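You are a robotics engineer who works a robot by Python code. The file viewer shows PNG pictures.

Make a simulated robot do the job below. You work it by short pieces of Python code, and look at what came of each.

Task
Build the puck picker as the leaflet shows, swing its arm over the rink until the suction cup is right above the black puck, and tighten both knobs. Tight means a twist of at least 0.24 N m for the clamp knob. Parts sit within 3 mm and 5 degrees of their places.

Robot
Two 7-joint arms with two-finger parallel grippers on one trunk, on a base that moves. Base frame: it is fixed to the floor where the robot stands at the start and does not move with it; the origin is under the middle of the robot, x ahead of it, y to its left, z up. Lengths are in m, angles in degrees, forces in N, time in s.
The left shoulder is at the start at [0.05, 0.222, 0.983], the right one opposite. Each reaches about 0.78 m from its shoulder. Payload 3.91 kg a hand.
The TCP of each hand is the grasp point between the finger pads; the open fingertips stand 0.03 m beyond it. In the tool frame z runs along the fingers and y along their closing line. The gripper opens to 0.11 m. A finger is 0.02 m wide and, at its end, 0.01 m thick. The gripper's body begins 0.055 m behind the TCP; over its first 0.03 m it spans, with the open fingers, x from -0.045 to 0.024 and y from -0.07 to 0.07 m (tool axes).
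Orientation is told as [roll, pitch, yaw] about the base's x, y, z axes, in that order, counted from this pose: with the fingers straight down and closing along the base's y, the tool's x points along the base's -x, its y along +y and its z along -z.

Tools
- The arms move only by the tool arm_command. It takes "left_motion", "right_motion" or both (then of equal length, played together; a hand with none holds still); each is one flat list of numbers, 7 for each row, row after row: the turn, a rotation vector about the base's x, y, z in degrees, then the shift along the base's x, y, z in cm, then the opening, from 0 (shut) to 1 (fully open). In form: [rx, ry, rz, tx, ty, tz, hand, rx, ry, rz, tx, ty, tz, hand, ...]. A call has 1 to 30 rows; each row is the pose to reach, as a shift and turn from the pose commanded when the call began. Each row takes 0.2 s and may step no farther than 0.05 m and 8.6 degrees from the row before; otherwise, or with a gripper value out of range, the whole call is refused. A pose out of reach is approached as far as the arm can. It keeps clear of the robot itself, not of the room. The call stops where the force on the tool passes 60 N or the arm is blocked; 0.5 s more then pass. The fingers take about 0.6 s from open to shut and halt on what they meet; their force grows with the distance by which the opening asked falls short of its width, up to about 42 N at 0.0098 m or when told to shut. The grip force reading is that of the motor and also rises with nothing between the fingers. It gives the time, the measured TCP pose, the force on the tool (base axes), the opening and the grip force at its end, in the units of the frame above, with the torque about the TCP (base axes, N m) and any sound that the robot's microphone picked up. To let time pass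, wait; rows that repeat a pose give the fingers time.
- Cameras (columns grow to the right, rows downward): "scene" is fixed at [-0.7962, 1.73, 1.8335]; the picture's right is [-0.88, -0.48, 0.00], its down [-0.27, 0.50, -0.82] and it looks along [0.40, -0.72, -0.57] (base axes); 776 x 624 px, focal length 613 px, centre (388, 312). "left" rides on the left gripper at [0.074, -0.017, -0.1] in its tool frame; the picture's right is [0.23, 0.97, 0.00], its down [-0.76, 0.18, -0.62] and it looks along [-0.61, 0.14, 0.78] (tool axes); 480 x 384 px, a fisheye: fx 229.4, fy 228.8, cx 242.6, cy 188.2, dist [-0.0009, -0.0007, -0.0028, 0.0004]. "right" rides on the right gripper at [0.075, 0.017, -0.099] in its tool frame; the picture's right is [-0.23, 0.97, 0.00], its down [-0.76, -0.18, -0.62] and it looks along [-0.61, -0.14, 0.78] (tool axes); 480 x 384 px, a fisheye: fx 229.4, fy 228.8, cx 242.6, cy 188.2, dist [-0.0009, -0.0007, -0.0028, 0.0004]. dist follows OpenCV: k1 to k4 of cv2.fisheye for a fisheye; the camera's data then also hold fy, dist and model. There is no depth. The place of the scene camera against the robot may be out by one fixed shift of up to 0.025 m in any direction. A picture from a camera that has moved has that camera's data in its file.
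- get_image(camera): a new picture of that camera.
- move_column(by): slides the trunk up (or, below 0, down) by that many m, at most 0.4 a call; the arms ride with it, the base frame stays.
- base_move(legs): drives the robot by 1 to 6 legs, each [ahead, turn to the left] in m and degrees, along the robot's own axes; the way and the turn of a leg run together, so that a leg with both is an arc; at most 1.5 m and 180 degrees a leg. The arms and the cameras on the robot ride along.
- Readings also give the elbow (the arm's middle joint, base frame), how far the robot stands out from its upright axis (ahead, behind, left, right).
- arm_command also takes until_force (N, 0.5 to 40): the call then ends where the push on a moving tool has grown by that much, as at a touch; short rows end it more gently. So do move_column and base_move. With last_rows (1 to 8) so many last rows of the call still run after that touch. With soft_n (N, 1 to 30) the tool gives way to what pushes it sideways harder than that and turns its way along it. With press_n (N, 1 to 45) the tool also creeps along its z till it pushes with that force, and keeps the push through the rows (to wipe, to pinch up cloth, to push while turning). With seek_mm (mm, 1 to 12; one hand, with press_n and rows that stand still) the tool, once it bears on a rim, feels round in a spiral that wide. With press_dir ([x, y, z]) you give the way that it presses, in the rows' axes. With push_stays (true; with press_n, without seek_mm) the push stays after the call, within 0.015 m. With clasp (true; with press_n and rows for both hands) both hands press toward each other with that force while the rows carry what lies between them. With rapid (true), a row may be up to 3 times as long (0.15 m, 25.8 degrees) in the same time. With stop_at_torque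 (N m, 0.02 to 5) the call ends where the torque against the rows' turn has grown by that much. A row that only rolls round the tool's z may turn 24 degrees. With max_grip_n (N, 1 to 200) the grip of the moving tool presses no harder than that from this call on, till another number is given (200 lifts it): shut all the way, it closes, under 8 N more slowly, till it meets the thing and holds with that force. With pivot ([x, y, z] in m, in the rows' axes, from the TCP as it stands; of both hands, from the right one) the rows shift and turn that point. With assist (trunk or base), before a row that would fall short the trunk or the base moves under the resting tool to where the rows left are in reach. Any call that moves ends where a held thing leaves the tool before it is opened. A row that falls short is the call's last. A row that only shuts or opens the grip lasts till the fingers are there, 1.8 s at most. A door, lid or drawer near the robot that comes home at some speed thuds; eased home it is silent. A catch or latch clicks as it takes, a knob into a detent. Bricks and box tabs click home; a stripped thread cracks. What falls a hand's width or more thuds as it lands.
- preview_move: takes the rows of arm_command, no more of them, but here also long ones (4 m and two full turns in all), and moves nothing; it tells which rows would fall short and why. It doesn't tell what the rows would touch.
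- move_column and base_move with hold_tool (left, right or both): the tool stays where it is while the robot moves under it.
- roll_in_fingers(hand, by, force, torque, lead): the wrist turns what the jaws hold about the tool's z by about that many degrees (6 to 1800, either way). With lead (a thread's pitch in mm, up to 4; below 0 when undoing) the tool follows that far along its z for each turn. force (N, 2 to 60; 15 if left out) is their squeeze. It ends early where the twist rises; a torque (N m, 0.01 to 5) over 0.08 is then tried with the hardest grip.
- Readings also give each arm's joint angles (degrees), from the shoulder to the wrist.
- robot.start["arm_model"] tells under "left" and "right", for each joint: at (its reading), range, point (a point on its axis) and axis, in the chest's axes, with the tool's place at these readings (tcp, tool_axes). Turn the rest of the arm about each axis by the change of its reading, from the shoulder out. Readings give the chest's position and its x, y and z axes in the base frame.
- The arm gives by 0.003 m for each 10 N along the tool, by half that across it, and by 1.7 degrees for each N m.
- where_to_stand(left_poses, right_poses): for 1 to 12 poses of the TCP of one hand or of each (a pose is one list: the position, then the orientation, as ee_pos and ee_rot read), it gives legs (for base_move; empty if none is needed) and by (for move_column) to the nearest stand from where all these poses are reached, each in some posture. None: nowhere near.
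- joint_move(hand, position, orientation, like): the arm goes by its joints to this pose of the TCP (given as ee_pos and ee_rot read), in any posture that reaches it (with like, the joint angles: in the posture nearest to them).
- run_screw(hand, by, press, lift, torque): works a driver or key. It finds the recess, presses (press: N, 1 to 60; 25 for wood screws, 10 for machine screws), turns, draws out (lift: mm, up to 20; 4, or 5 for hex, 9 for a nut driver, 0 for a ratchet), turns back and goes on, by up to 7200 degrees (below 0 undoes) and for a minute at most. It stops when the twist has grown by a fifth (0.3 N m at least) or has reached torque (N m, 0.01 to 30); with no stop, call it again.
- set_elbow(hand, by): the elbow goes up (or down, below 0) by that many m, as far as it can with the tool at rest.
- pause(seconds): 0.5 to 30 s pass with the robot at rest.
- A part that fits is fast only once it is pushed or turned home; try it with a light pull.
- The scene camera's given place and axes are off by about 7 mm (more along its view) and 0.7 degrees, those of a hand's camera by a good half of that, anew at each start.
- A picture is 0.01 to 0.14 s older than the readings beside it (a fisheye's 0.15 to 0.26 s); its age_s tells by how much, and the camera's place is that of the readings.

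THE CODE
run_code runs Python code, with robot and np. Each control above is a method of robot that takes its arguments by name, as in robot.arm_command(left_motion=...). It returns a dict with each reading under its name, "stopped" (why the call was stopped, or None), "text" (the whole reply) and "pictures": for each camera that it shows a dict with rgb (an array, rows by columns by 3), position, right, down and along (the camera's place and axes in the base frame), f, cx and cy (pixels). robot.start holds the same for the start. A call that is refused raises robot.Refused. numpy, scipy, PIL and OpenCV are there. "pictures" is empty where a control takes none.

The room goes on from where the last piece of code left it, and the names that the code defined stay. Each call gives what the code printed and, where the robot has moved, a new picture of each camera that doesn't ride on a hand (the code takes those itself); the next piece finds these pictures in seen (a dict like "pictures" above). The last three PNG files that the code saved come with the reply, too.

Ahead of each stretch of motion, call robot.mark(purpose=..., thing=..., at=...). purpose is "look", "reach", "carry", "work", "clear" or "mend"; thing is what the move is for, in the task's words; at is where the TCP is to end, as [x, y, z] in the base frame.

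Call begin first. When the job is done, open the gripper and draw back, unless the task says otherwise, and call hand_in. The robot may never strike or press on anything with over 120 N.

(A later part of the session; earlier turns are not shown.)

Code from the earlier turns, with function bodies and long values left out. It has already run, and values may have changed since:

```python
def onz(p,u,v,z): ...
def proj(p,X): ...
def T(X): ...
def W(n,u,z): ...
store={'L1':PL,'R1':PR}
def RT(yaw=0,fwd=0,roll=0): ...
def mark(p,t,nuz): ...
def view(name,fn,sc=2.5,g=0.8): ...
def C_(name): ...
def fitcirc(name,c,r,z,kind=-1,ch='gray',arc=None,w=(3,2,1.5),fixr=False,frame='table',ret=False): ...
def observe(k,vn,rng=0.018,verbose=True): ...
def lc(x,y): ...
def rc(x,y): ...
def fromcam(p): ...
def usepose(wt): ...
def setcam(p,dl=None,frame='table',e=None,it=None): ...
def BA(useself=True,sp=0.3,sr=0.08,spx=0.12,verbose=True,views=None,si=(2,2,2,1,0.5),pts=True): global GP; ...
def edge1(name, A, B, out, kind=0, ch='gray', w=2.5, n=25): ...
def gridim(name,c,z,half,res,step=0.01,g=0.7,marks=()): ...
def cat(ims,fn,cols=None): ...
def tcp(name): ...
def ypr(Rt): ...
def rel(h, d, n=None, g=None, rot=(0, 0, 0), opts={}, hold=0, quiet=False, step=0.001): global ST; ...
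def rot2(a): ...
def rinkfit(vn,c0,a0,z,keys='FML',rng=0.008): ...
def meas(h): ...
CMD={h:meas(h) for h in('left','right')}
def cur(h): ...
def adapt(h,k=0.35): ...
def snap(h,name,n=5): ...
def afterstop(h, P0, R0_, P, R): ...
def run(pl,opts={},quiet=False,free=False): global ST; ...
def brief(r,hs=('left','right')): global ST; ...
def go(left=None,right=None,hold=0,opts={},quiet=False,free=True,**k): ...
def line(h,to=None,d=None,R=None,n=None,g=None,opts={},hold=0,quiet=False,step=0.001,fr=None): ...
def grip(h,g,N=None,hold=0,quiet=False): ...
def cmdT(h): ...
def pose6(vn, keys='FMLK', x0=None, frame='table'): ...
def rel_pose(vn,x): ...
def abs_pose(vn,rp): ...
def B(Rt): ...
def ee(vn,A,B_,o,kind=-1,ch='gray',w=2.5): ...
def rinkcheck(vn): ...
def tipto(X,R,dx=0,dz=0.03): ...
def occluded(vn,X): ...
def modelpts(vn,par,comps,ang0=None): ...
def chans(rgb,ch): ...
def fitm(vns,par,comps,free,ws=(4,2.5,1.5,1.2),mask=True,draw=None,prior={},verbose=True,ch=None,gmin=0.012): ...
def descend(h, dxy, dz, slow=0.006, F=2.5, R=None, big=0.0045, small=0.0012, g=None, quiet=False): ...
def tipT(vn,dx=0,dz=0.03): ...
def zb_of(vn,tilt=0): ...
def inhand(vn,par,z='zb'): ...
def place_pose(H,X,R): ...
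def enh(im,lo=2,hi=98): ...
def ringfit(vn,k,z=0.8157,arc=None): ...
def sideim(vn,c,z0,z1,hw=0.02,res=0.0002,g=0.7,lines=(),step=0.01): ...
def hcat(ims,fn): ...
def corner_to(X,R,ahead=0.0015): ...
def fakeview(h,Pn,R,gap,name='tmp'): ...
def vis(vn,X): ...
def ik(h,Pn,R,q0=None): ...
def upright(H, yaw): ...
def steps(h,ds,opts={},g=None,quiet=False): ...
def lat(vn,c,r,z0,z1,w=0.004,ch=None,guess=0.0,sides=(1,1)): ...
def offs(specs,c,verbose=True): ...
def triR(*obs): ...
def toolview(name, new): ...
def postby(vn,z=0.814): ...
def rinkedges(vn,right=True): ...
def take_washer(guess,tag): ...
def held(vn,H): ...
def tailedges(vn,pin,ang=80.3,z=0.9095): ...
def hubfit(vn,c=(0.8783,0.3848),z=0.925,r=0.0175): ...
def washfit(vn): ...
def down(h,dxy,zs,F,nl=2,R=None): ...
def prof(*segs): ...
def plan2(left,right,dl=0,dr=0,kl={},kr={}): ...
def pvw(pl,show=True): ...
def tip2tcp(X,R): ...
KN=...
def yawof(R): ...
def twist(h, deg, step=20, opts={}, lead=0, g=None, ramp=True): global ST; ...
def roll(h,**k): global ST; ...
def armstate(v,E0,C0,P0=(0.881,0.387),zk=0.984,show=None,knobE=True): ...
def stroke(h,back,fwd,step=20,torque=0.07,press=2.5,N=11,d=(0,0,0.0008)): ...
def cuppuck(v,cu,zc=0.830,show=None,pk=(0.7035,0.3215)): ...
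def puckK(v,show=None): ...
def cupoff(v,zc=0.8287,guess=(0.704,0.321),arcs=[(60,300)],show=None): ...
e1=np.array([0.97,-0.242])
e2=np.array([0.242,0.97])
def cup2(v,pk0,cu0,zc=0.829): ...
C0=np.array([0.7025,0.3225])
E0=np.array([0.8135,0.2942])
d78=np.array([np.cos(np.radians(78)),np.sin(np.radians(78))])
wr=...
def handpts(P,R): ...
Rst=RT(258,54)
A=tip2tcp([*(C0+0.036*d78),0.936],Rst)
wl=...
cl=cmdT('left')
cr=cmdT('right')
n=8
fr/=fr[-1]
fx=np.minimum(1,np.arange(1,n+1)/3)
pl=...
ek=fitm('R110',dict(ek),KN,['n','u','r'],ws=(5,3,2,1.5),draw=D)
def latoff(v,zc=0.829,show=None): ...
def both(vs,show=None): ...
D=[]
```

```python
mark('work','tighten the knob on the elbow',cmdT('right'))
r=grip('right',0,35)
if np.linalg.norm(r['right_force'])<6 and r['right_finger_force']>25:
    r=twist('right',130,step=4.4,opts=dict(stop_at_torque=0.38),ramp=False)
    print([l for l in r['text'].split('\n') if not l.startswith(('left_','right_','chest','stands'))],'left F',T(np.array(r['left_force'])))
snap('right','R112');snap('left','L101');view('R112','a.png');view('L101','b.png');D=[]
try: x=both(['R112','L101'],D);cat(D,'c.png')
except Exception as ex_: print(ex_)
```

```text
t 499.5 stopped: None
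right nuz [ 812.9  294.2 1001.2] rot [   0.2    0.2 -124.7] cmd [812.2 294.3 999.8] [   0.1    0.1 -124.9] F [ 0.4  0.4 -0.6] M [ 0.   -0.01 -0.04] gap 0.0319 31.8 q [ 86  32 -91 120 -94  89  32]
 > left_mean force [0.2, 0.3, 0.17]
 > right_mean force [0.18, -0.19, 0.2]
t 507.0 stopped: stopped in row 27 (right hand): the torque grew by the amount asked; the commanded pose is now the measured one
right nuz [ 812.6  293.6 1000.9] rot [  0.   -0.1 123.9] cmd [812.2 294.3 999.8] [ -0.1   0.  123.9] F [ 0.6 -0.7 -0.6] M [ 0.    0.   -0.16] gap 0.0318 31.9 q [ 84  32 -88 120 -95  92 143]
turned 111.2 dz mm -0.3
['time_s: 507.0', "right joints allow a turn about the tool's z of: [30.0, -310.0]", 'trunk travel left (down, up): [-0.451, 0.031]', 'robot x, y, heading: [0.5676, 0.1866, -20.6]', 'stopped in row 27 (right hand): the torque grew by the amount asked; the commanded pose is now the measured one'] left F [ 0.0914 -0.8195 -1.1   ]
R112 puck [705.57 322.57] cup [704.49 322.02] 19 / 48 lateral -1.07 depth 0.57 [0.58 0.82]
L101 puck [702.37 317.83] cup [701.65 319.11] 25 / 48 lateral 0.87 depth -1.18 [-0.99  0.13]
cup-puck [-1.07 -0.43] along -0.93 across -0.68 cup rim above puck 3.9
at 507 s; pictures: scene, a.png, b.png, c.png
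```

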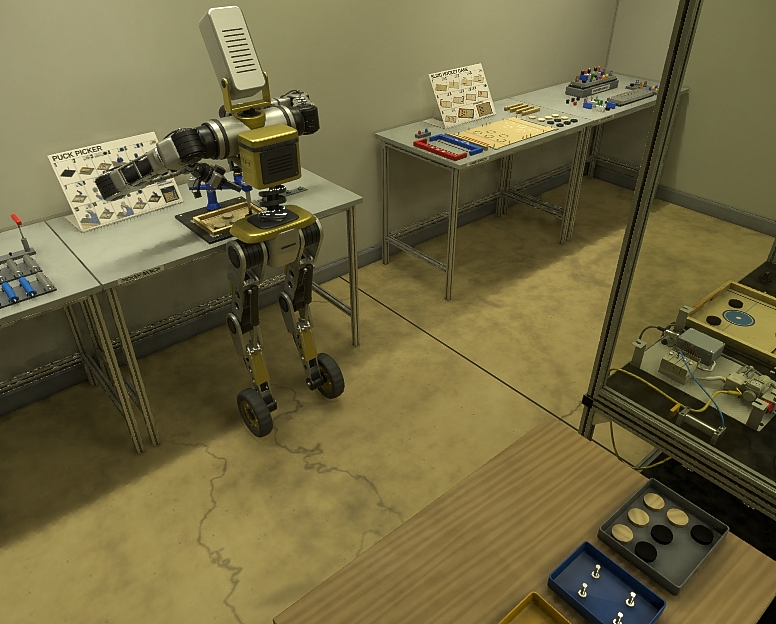

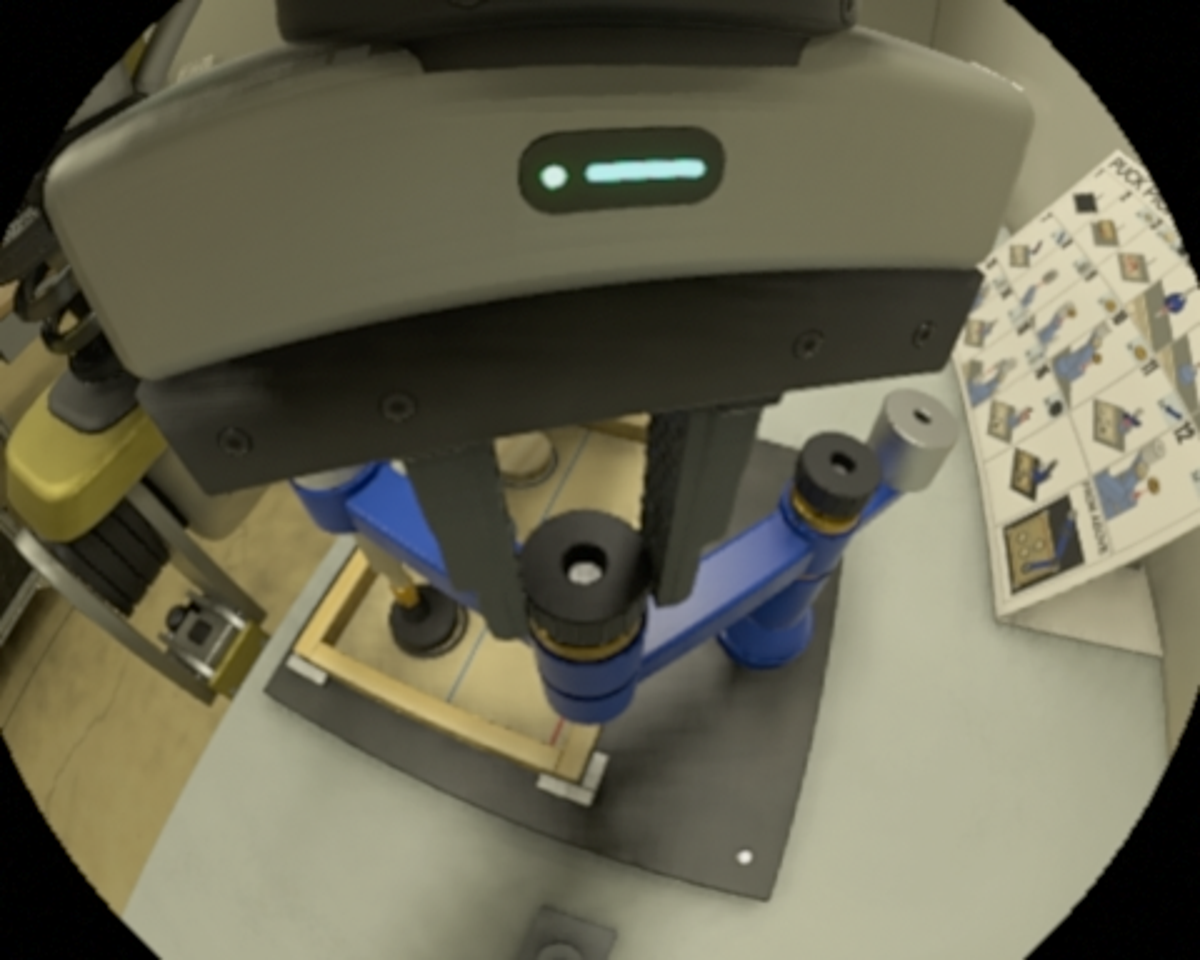

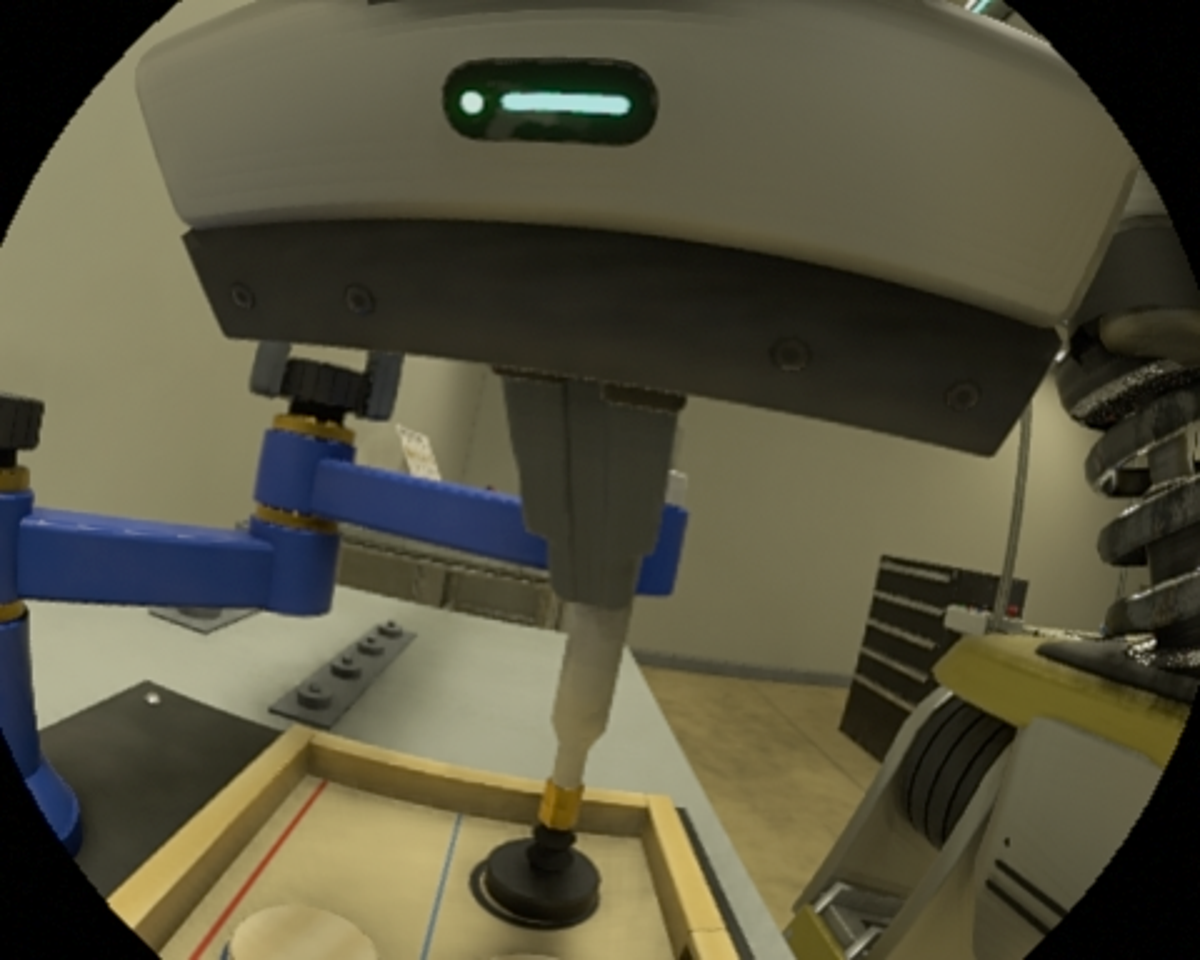

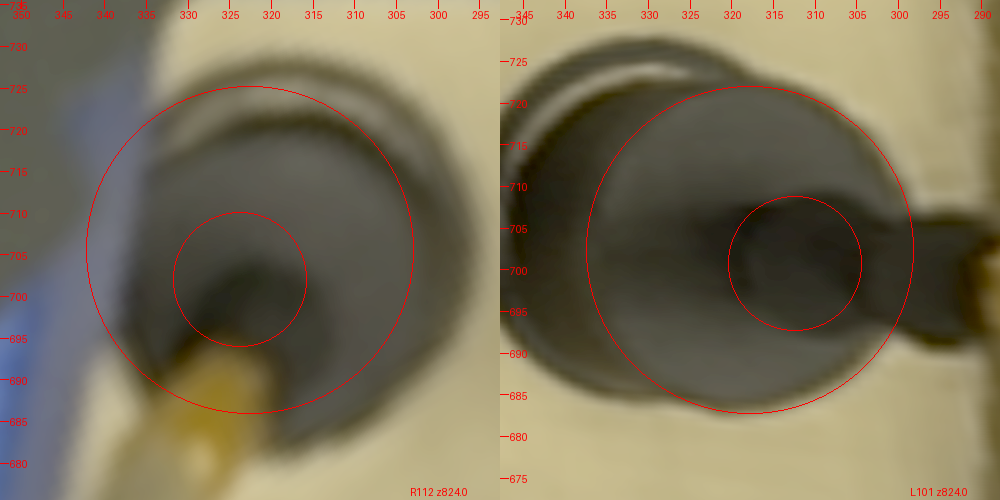

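```python
print(cmdT('left'),cmdT('right'),CMD, d78)
```

```text
[0.712  0.3651 0.9547] [0.8122 0.2943 0.9998] {'left': (array([0.7946, 0.094 , 0.9547]), array([[ 0.3148,  0.8437, -0.4348],
       [ 0.4981, -0.5368, -0.681 ],
       [-0.8079, -0.0022, -0.5893]])), 'right': (array([ 0.8638, -0.0073,  0.9998]), array([[ 0.2334, -0.9724,  0.0017],
       [-0.9724, -0.2334, -0.0003],
       [ 0.0007, -0.0016, -1.    ]]))} [0.2079 0.9781]
at 507 s; pictures: none, as the robot has not moved
```

```python
mark('clear','elbow knob',(0.80,0.16,1.07))
r=grip('right',0.43)
Rr=CMD['right'][1];Rl=CMD['left'][1]
pL=cmdT('left')
wl=[((pL[0]+0.04*d78[0],pL[1]+0.04*d78[1],0.965),Rl,0.0),((pL[0]+0.12*d78[0],pL[1]+0.12*d78[1],1.0),Rl,0.6)]
wr=[((0.8122,0.2943,1.065),Rr,0.43),((0.80,0.16,1.075),Rr,0.7)]
pl=plan2(wl,wr)
print(pvw(pl))
```

```text
t 507.5 stopped: None
right nuz [ 812.6  293.7 1000.8] rot [  0.1  -0.2 124.4] cmd [812.2 294.3 999.8] [ -0.1   0.  123.9] F [-0.4 -0.6  0.1] M [ 0.   -0.01 -0.02] gap 0.0474 0.1 q [ 84  32 -88 120 -95  92 143]
 > left_mean force [0.07, 0.0, 0.24]
 > right_mean force [0.07, -0.18, -0.05]
preview 8 rows: every row is in reach
[[ 714  375  957  812  294 1011]
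 [ 719  397  964  812  294 1035]
 [ 725  427  975  811  285 1060]
 [ 731  457  988  809  257 1068]
 [ 735  475  997  806  223 1070]
 [ 737  482 1000  803  190 1073]
 [ 737  482 1000  801  168 1074]
 [ 737  482 1000  800  160 1075]]
True
at 508 s; pictures: scene
```

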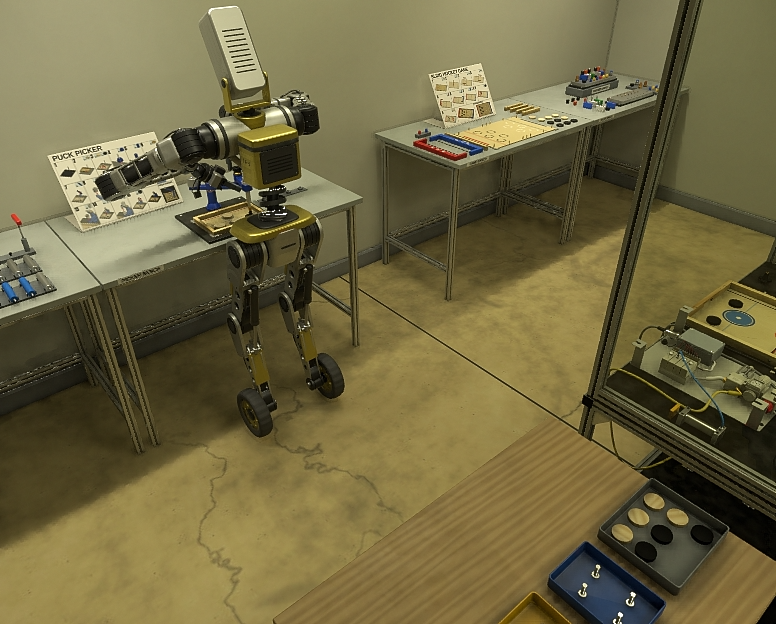

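```python
a=snap('left','L120');b=snap('right','R120')
from PIL import Image
view('L120','L120.png');view('R120','R120.png')
```

```text
at 508 s; pictures: L120.png, R120.png
```

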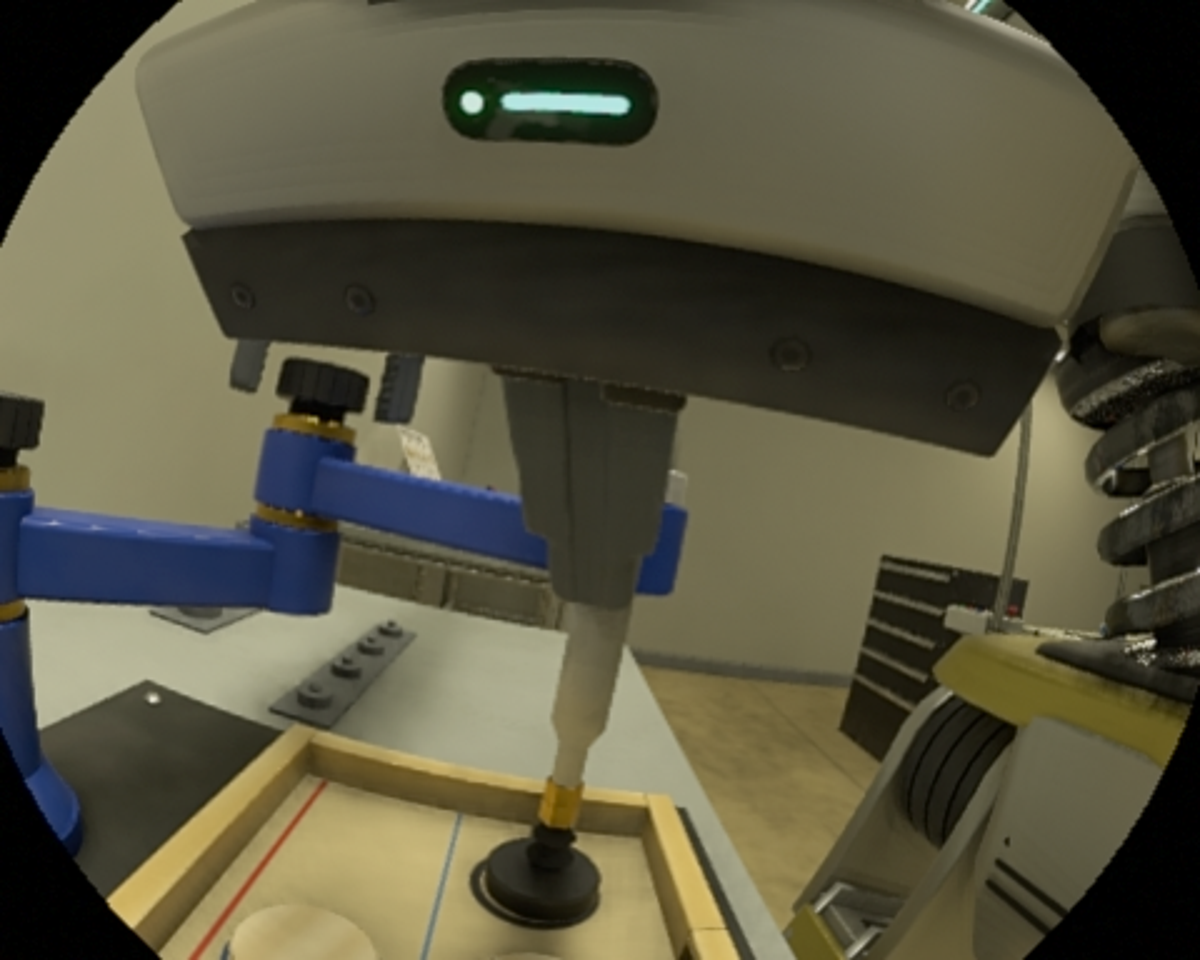

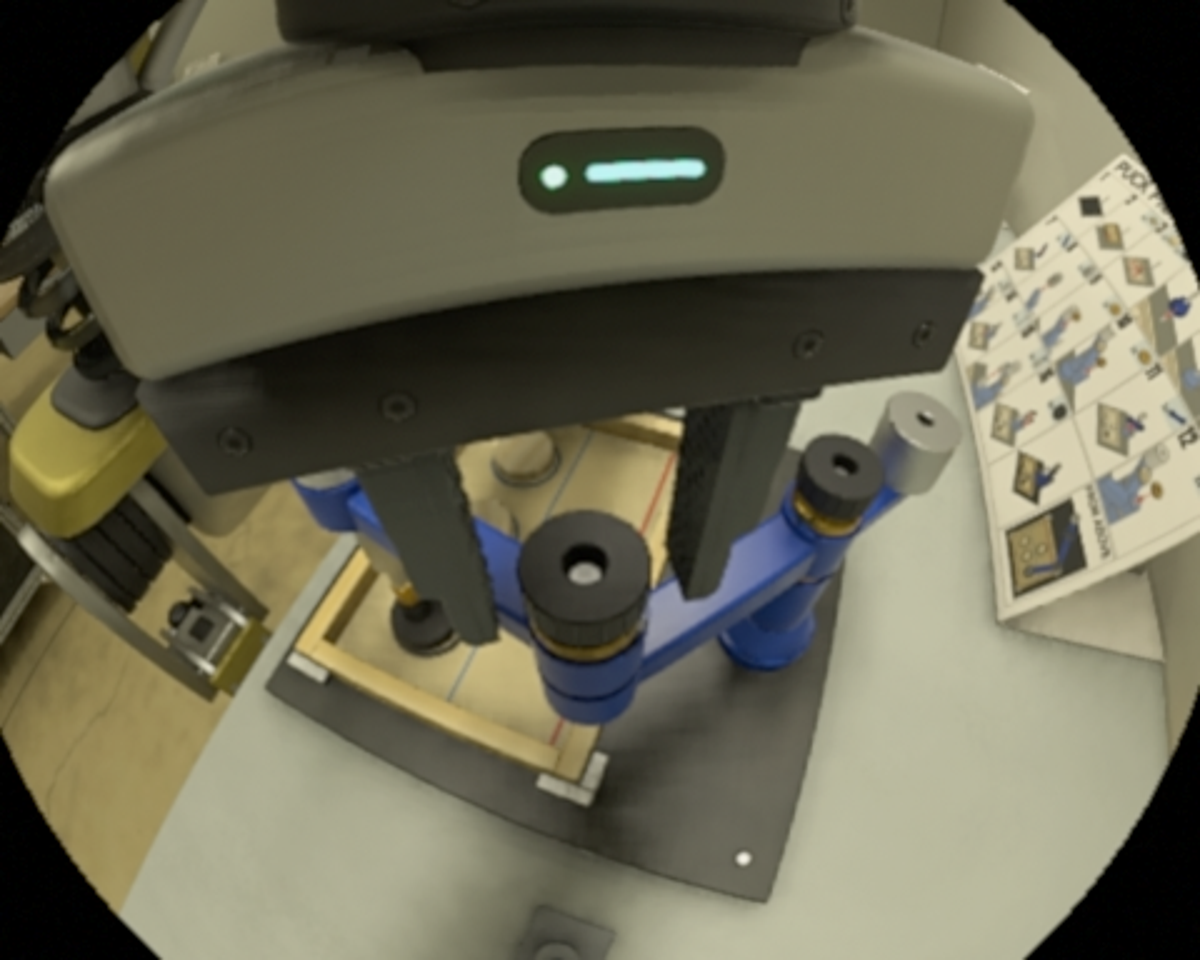

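```python
D=[]
latoff('L120',show=D)
latoff('L101',show=D)
cat(D,'chk.png')
```

```text
L120 puck [702.1 319.2] cup [701.85 318.97] 24 / 48 lateral 0.21 depth 0.26 [-0.99  0.13]
L101 puck [702.37 317.83] cup [701.65 319.11] 25 / 48 lateral 0.87 depth -1.18 [-0.99  0.13]
at 508 s; pictures: chk.png
```

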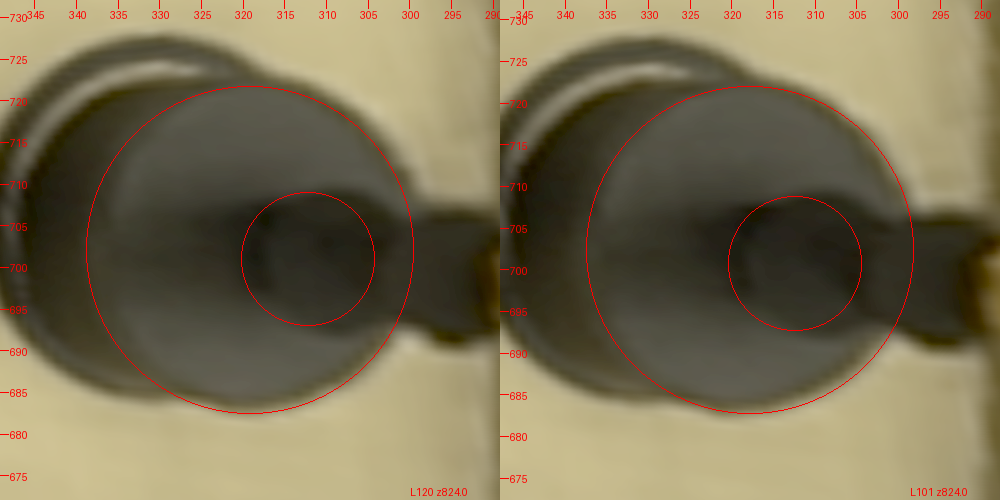

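```python
mark('clear','puck picker',(0.80,0.16,1.075))
r=run(pl,free=True)
a=snap('left','L121');b=snap('right','R121')
view('L121','L121.png');view('R121','R121.png')
```

```text
t 509.9 stopped: None
left nuz [ 736.6  486.2 1001.3] rot [  -0.3  -53.7 -102.2] cmd [ 736.8  483.8 1000.5] [  -0.2  -53.8 -102. ] F [-0.1 -0.8 -0.5] M [ 0.02 -0.02 -0.01] gap 0.0657 0.0 q [ 53  72 -72 132 -64  50 117]
right nuz [ 801.2  160.8 1075.6] rot [  0.1  -0.2 124.6] cmd [ 800.4  160.3 1075.2] [ -0.   -0.  124.1] F [0.3 0.3 0.4] M [-0.01 -0.01 -0.01] gap 0.0773 0.1 q [ 90  60 -77 128 -82 100 125]
at 510 s; pictures: scene, L121.png, R121.png
```

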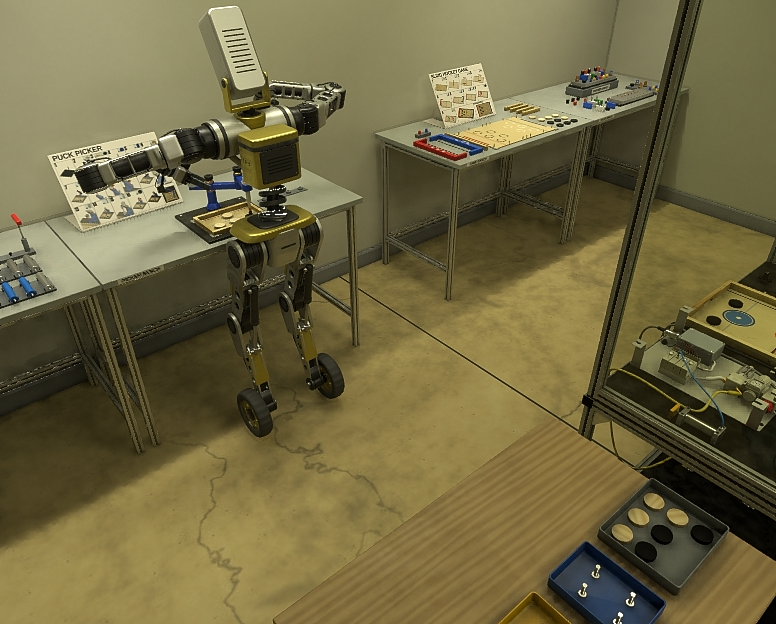

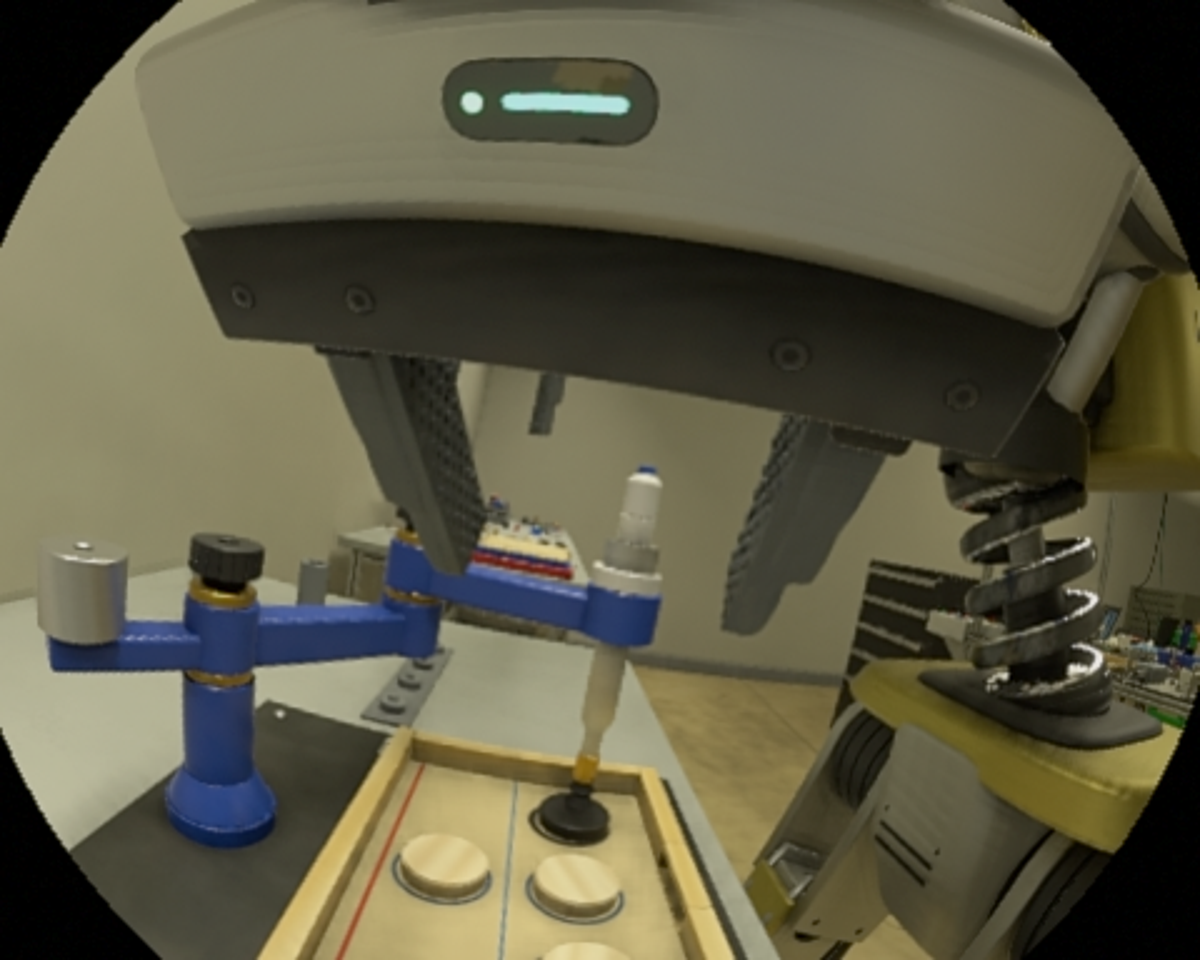

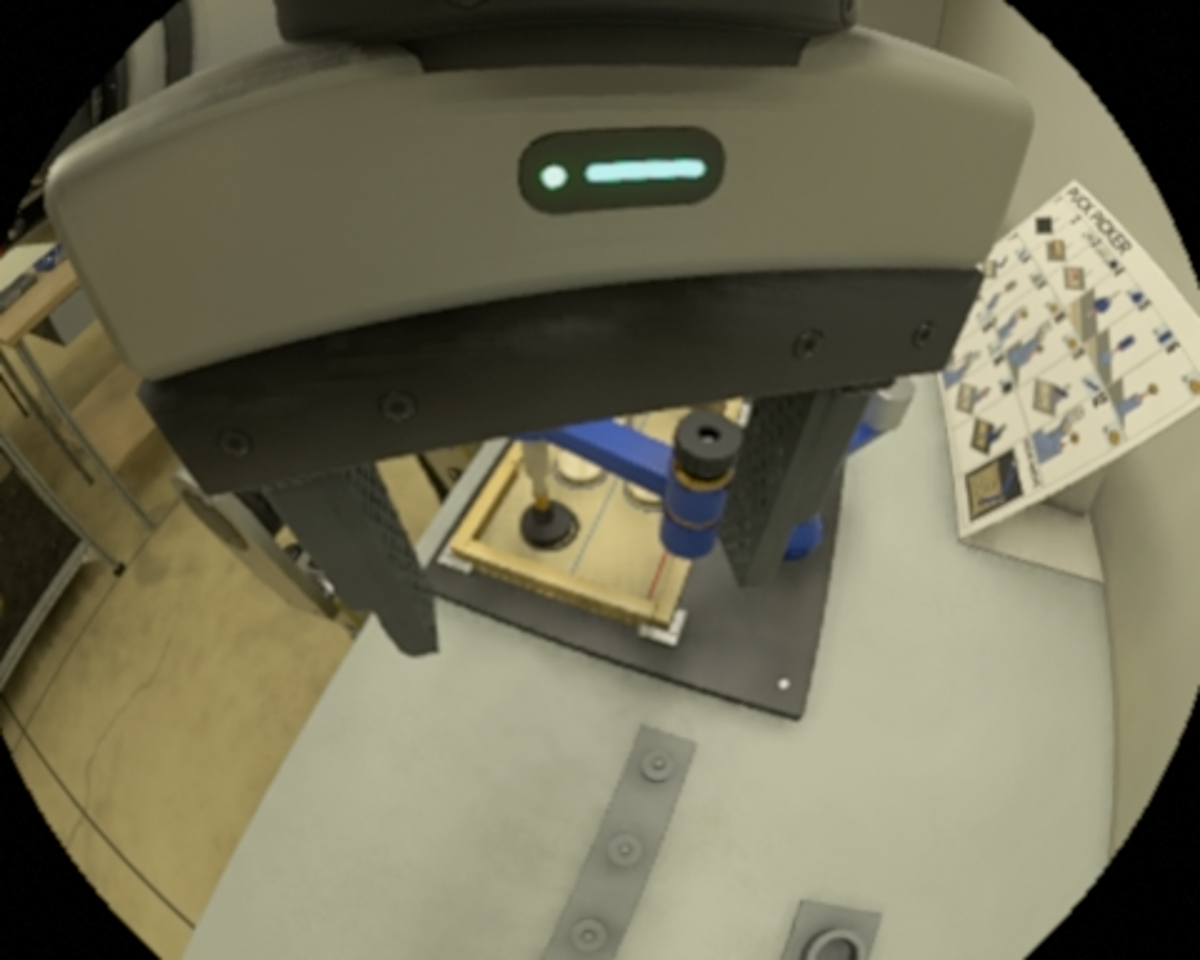

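```python
D=[]
try: both(['L121','R121'],D)
except Exception as e: print(e)
cat(D,'chk.png')
cat([gridim('L121',(0.73,0.37),0.816,0.10,0.0002,0.01),gridim('R121',(0.73,0.37),0.816,0.10,0.0002,0.01)],'top.png')
p=store['L121'];im=Image.fromarray(np.clip(p['rgb'],0,255).astype(np.uint8)).crop((0,170,320,384)).resize((1600,1070),Image.LANCZOS);im.save('zoom.png')
```

```text
L121 puck [703.  321.1] cup [702.23 323.69] 27 / 48 lateral 1.18 depth -2.43 [-0.99  0.16]
R121 puck [700.31 319.9 ] cup [698.44 318.24] 48 / 48 lateral -2.45 depth -0.50 [0.87 0.5 ]
cup-puck [-1.77 -1.16] along -1.43 across -1.55 cup rim above puck 3.0
at 510 s; pictures: chk.png, top.png, zoom.png
```

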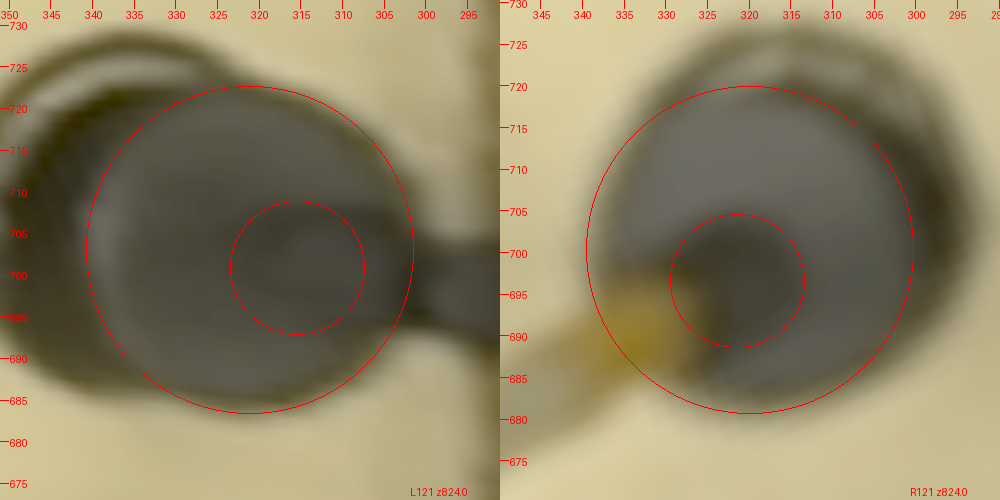

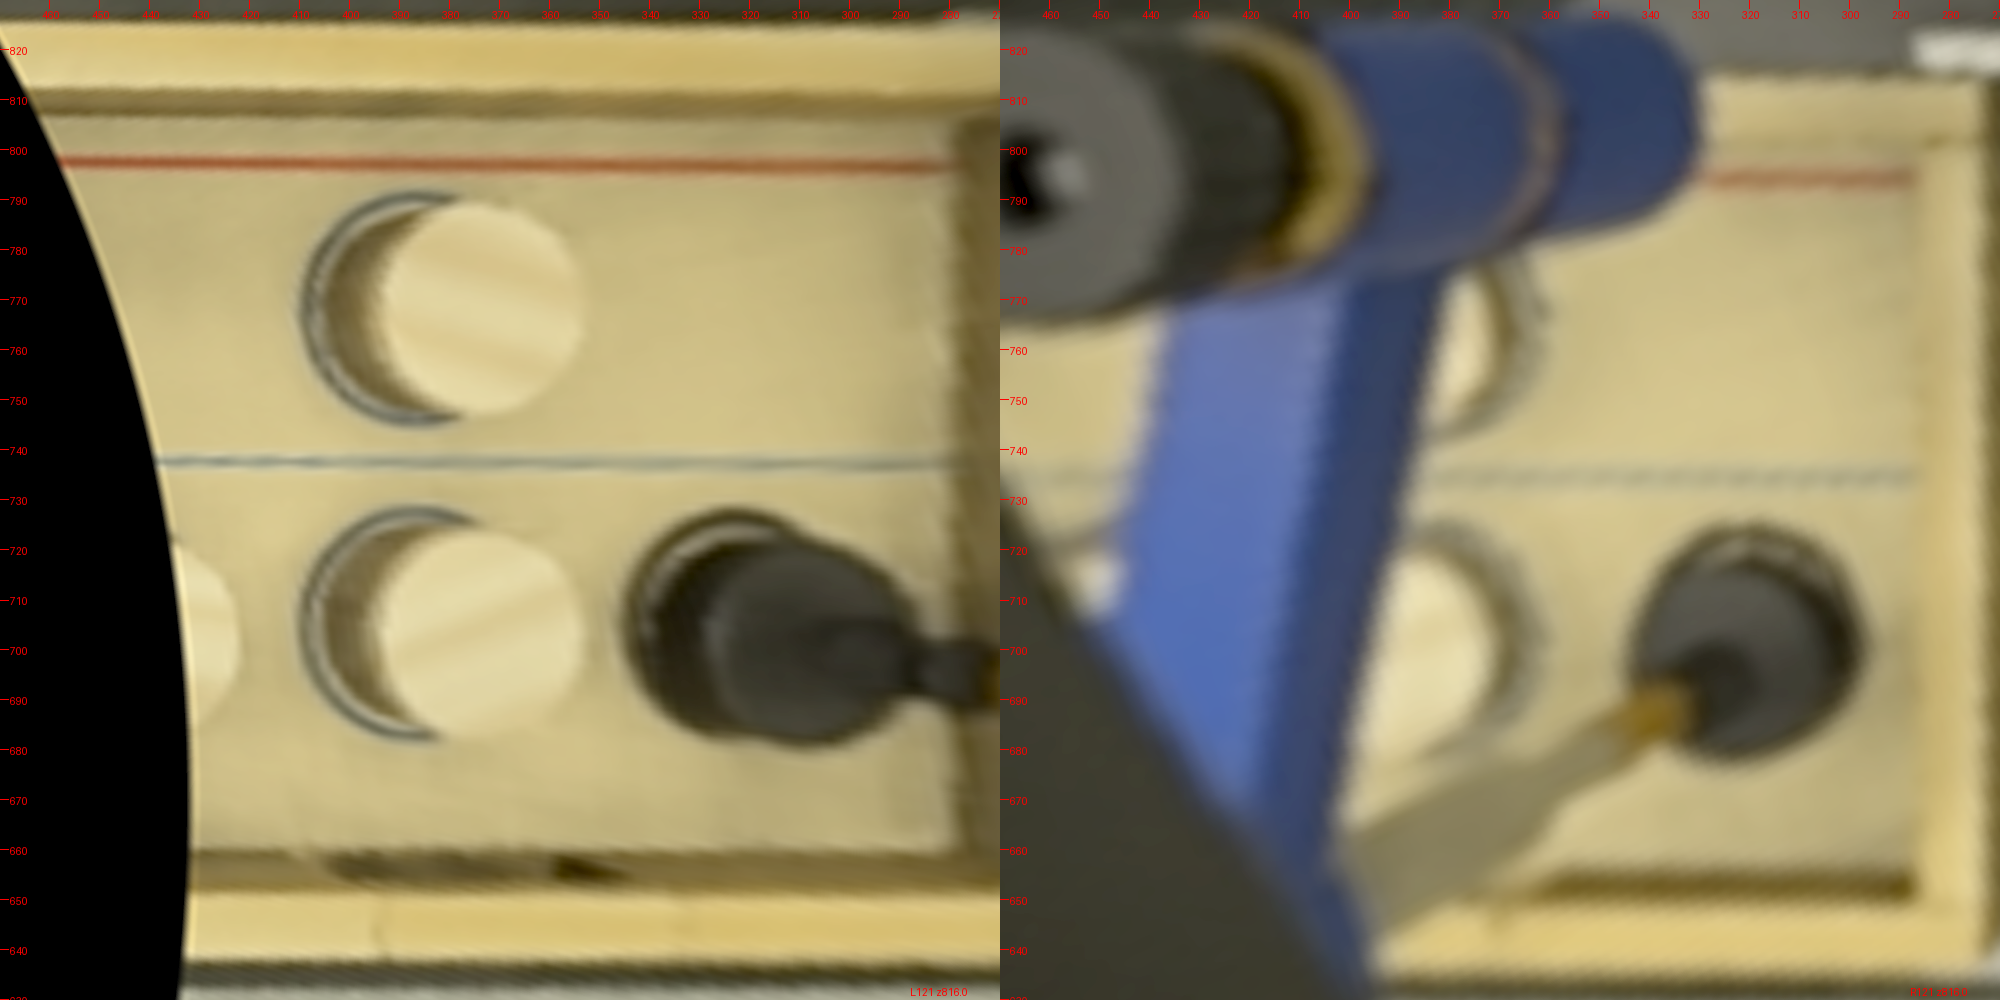

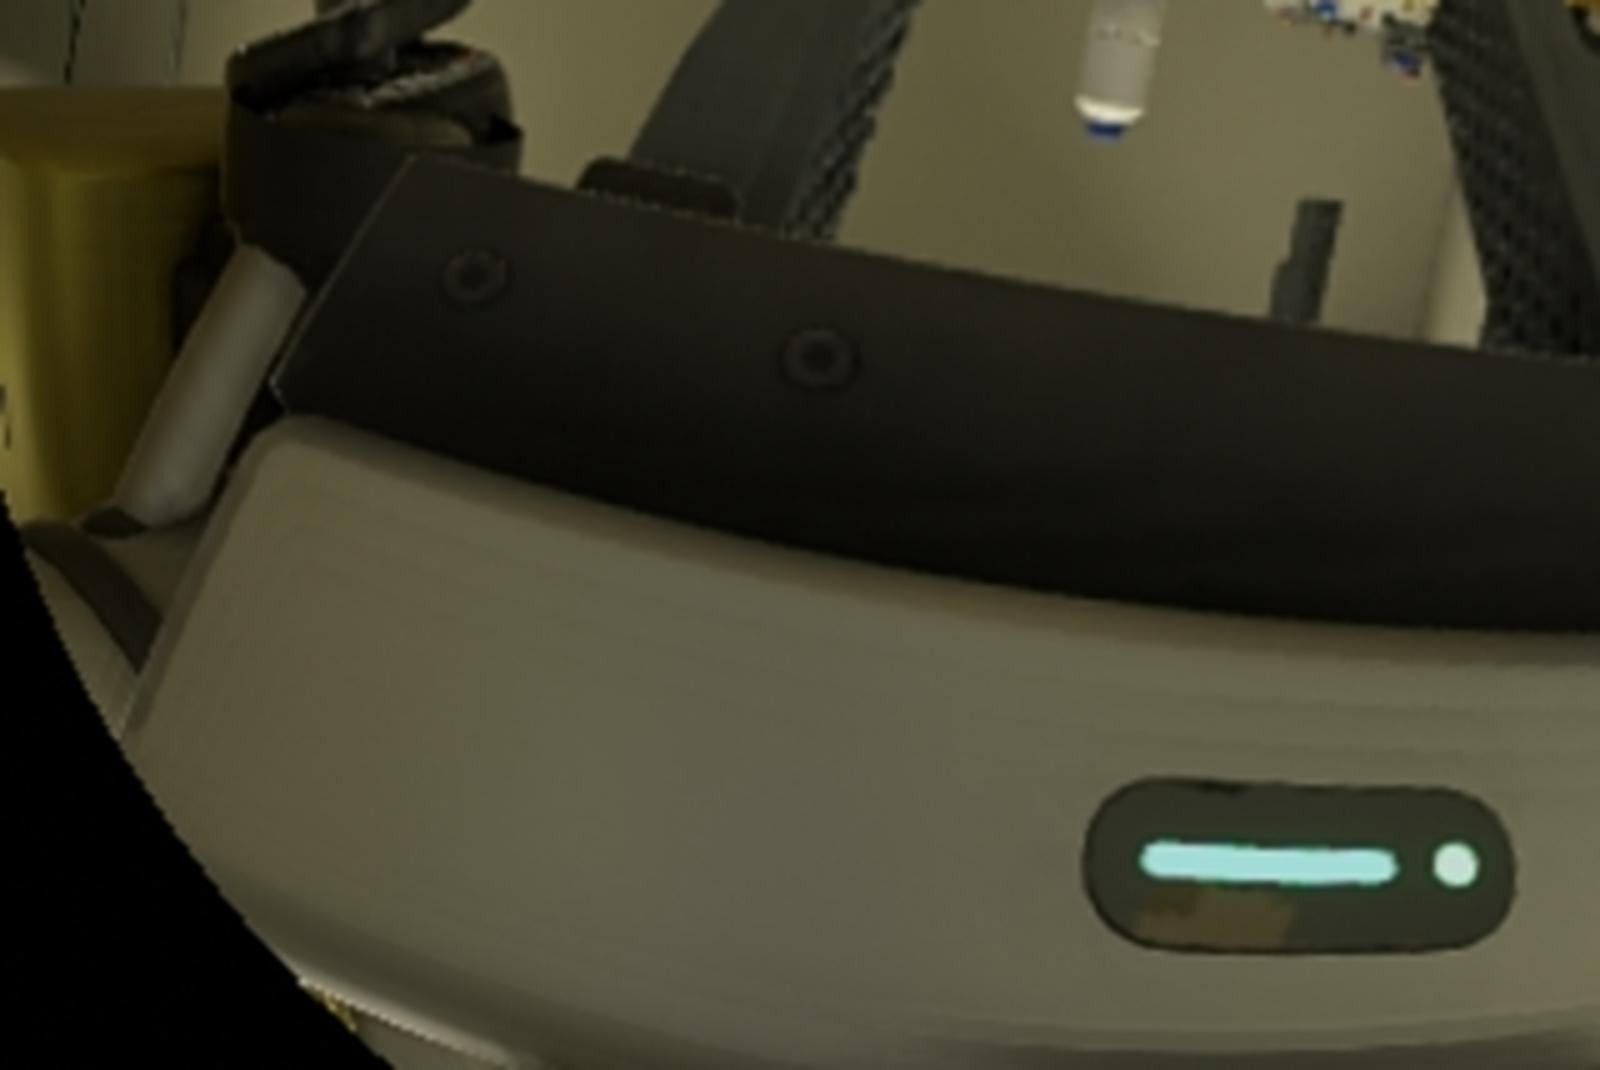

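```python
rows=[]
for k,p in store.items():
    try:
        c=C_(k);cam=c['position'];d=np.array([0.703,0.321,0.82])-cam
        rows.append((k,np.linalg.norm(d),np.degrees(np.arctan2(d[1],d[0])),np.degrees(np.arctan2(np.hypot(*d[:2]),-d[2]))))
    except Exception as e: pass
for r_ in rows:
    if r_[1]<0.33: print(r_[0],'%.3f az %.0f tilt %.0f'%r_[1:])
```

```text
L6 0.312 az 170 tilt 65
L8 0.328 az 161 tilt 69
L10 0.222 az -75 tilt 51
L11 0.219 az -75 tilt 52
L12 0.214 az -75 tilt 53
L13 0.215 az -75 tilt 54
L14 0.213 az -75 tilt 53
L18 0.190 az -59 tilt 44
R18 0.262 az 101 tilt 51
L19 0.185 az -59 tilt 47
L20 0.185 az -59 tilt 48
R21 0.119 az 63 tilt 29
R22 0.108 az 62 tilt 30
L23 0.144 az -80 tilt 22
L24 0.137 az -81 tilt 22
L25 0.198 az -59 tilt 44
L26 0.186 az -59 tilt 47
L27 0.186 az -59 tilt 47
L30 0.154 az 15 tilt 27
L31 0.145 az 16 tilt 30
L32 0.145 az 16 tilt 30
L37 0.209 az -134 tilt 20
R37 0.285 az 112 tilt 41
L38 0.186 az -133 tilt 22
R38 0.285 az 112 tilt 41
L39 0.089 az -135 tilt 52
R39 0.285 az 112 tilt 41
R40 0.285 az 112 tilt 41
L42 0.315 az -155 tilt 23
R42 0.285 az 112 tilt 41
L43 0.314 az -154 tilt 22
R43 0.285 az 112 tilt 41
L44 0.285 az -154 tilt 24
R44 0.285 az 112 tilt 41
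L45 0.217 az -154 tilt 33
R45 0.285 az 112 tilt 41
L46 0.304 az -154 tilt 23
R46 0.284 az 113 tilt 42
L47 0.308 az -86 tilt 62
R47 0.291 az -152 tilt 24
R48 0.241 az -152 tilt 31
R49 0.240 az -154 tilt 30
R50 0.297 az 105 tilt 61
L48 0.290 az -86 tilt 68
R51 0.298 az 105 tilt 61
L51 0.329 az -145 tilt 45
L52 0.312 az -145 tilt 48
L53 0.313 az -145 tilt 48
W2a 0.298 az 105 tilt 61
W2b 0.289 az 105 tilt 64
L56 0.330 az -155 tilt 41
L57 0.317 az -163 tilt 39
L58 0.312 az -162 tilt 40
L59 0.299 az -163 tilt 42
R60 0.292 az -158 tilt 24
R61 0.271 az -159 tilt 26
R62 0.271 az -159 tilt 26
W3a 0.249 az 110 tilt 54
W3b 0.239 az 110 tilt 58
R63 0.312 az 158 tilt 19
R64 0.263 az 161 tilt 22
R65 0.263 az 160 tilt 23
W4a 0.208 az 118 tilt 45
W4b 0.196 az 117 tilt 50
L62 0.311 az 160 tilt 18
L63 0.261 az 159 tilt 22
L64 0.261 az 160 tilt 22
R68 0.319 az 159 tilt 18
R69 0.291 az 159 tilt 19
R70 0.291 az 159 tilt 19
R75 0.298 az 177 tilt 35
R76 0.298 az 177 tilt 35
R81 0.310 az 175 tilt 24
R82 0.311 az 175 tilt 24
R83 0.265 az 136 tilt 56
R84 0.248 az 136 tilt 62
R85 0.248 az 136 tilt 62
L75 0.320 az -12 tilt 3
L76 0.298 az -6 tilt 3
L77 0.297 az -12 tilt 3
R89 0.329 az 141 tilt 21
L78 0.269 az -107 tilt 58
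L79 0.255 az -108 tilt 64
R90 0.329 az 141 tilt 21
R91 0.314 az 143 tilt 23
L87 0.305 az -138 tilt 34
L880 0.303 az -138 tilt 34
L881 0.301 az -137 tilt 35
L882 0.300 az -138 tilt 35
L890 0.279 az -145 tilt 27
R96 0.303 az 79 tilt 8
R97 0.280 az 75 tilt 9
R98 0.285 az 25 tilt 15
R99 0.287 az 23 tilt 16
R100 0.285 az 22 tilt 15
R101 0.286 az 25 tilt 15
R102 0.285 az 23 tilt 15
R103 0.285 az 23 tilt 15
R104 0.286 az 23 tilt 15
R105 0.284 az 22 tilt 15
R106 0.286 az 23 tilt 15
R107 0.285 az 23 tilt 15
L96 0.330 az -179 tilt 42
R108 0.285 az 23 tilt 15
L97 0.330 az -179 tilt 42
L98 0.228 az -98 tilt 54
R110 0.329 az -172 tilt 29
L99 0.220 az -97 tilt 52
R111 0.329 az -172 tilt 29
L100 0.217 az -97 tilt 51
L101 0.217 az -97 tilt 51
L120 0.218 az -97 tilt 51
at 510 s; pictures: none, as the robot has not moved
```

```python
ims=[gridim(v,(0.703,0.3215),0.816,0.032,0.000128,0.005,g=0.6) for v in ('L37','L38','R48','R49','L45','L120','L76','R100')]
W_=ims[0].width
out=Image.new('RGB',(4*W_,2*W_))
for i,im in enumerate(ims): out.paste(im,((i%4)*W_,(i//4)*W_))
out.save('ring.png')
```

```text
at 510 s; pictures: ring.png
```

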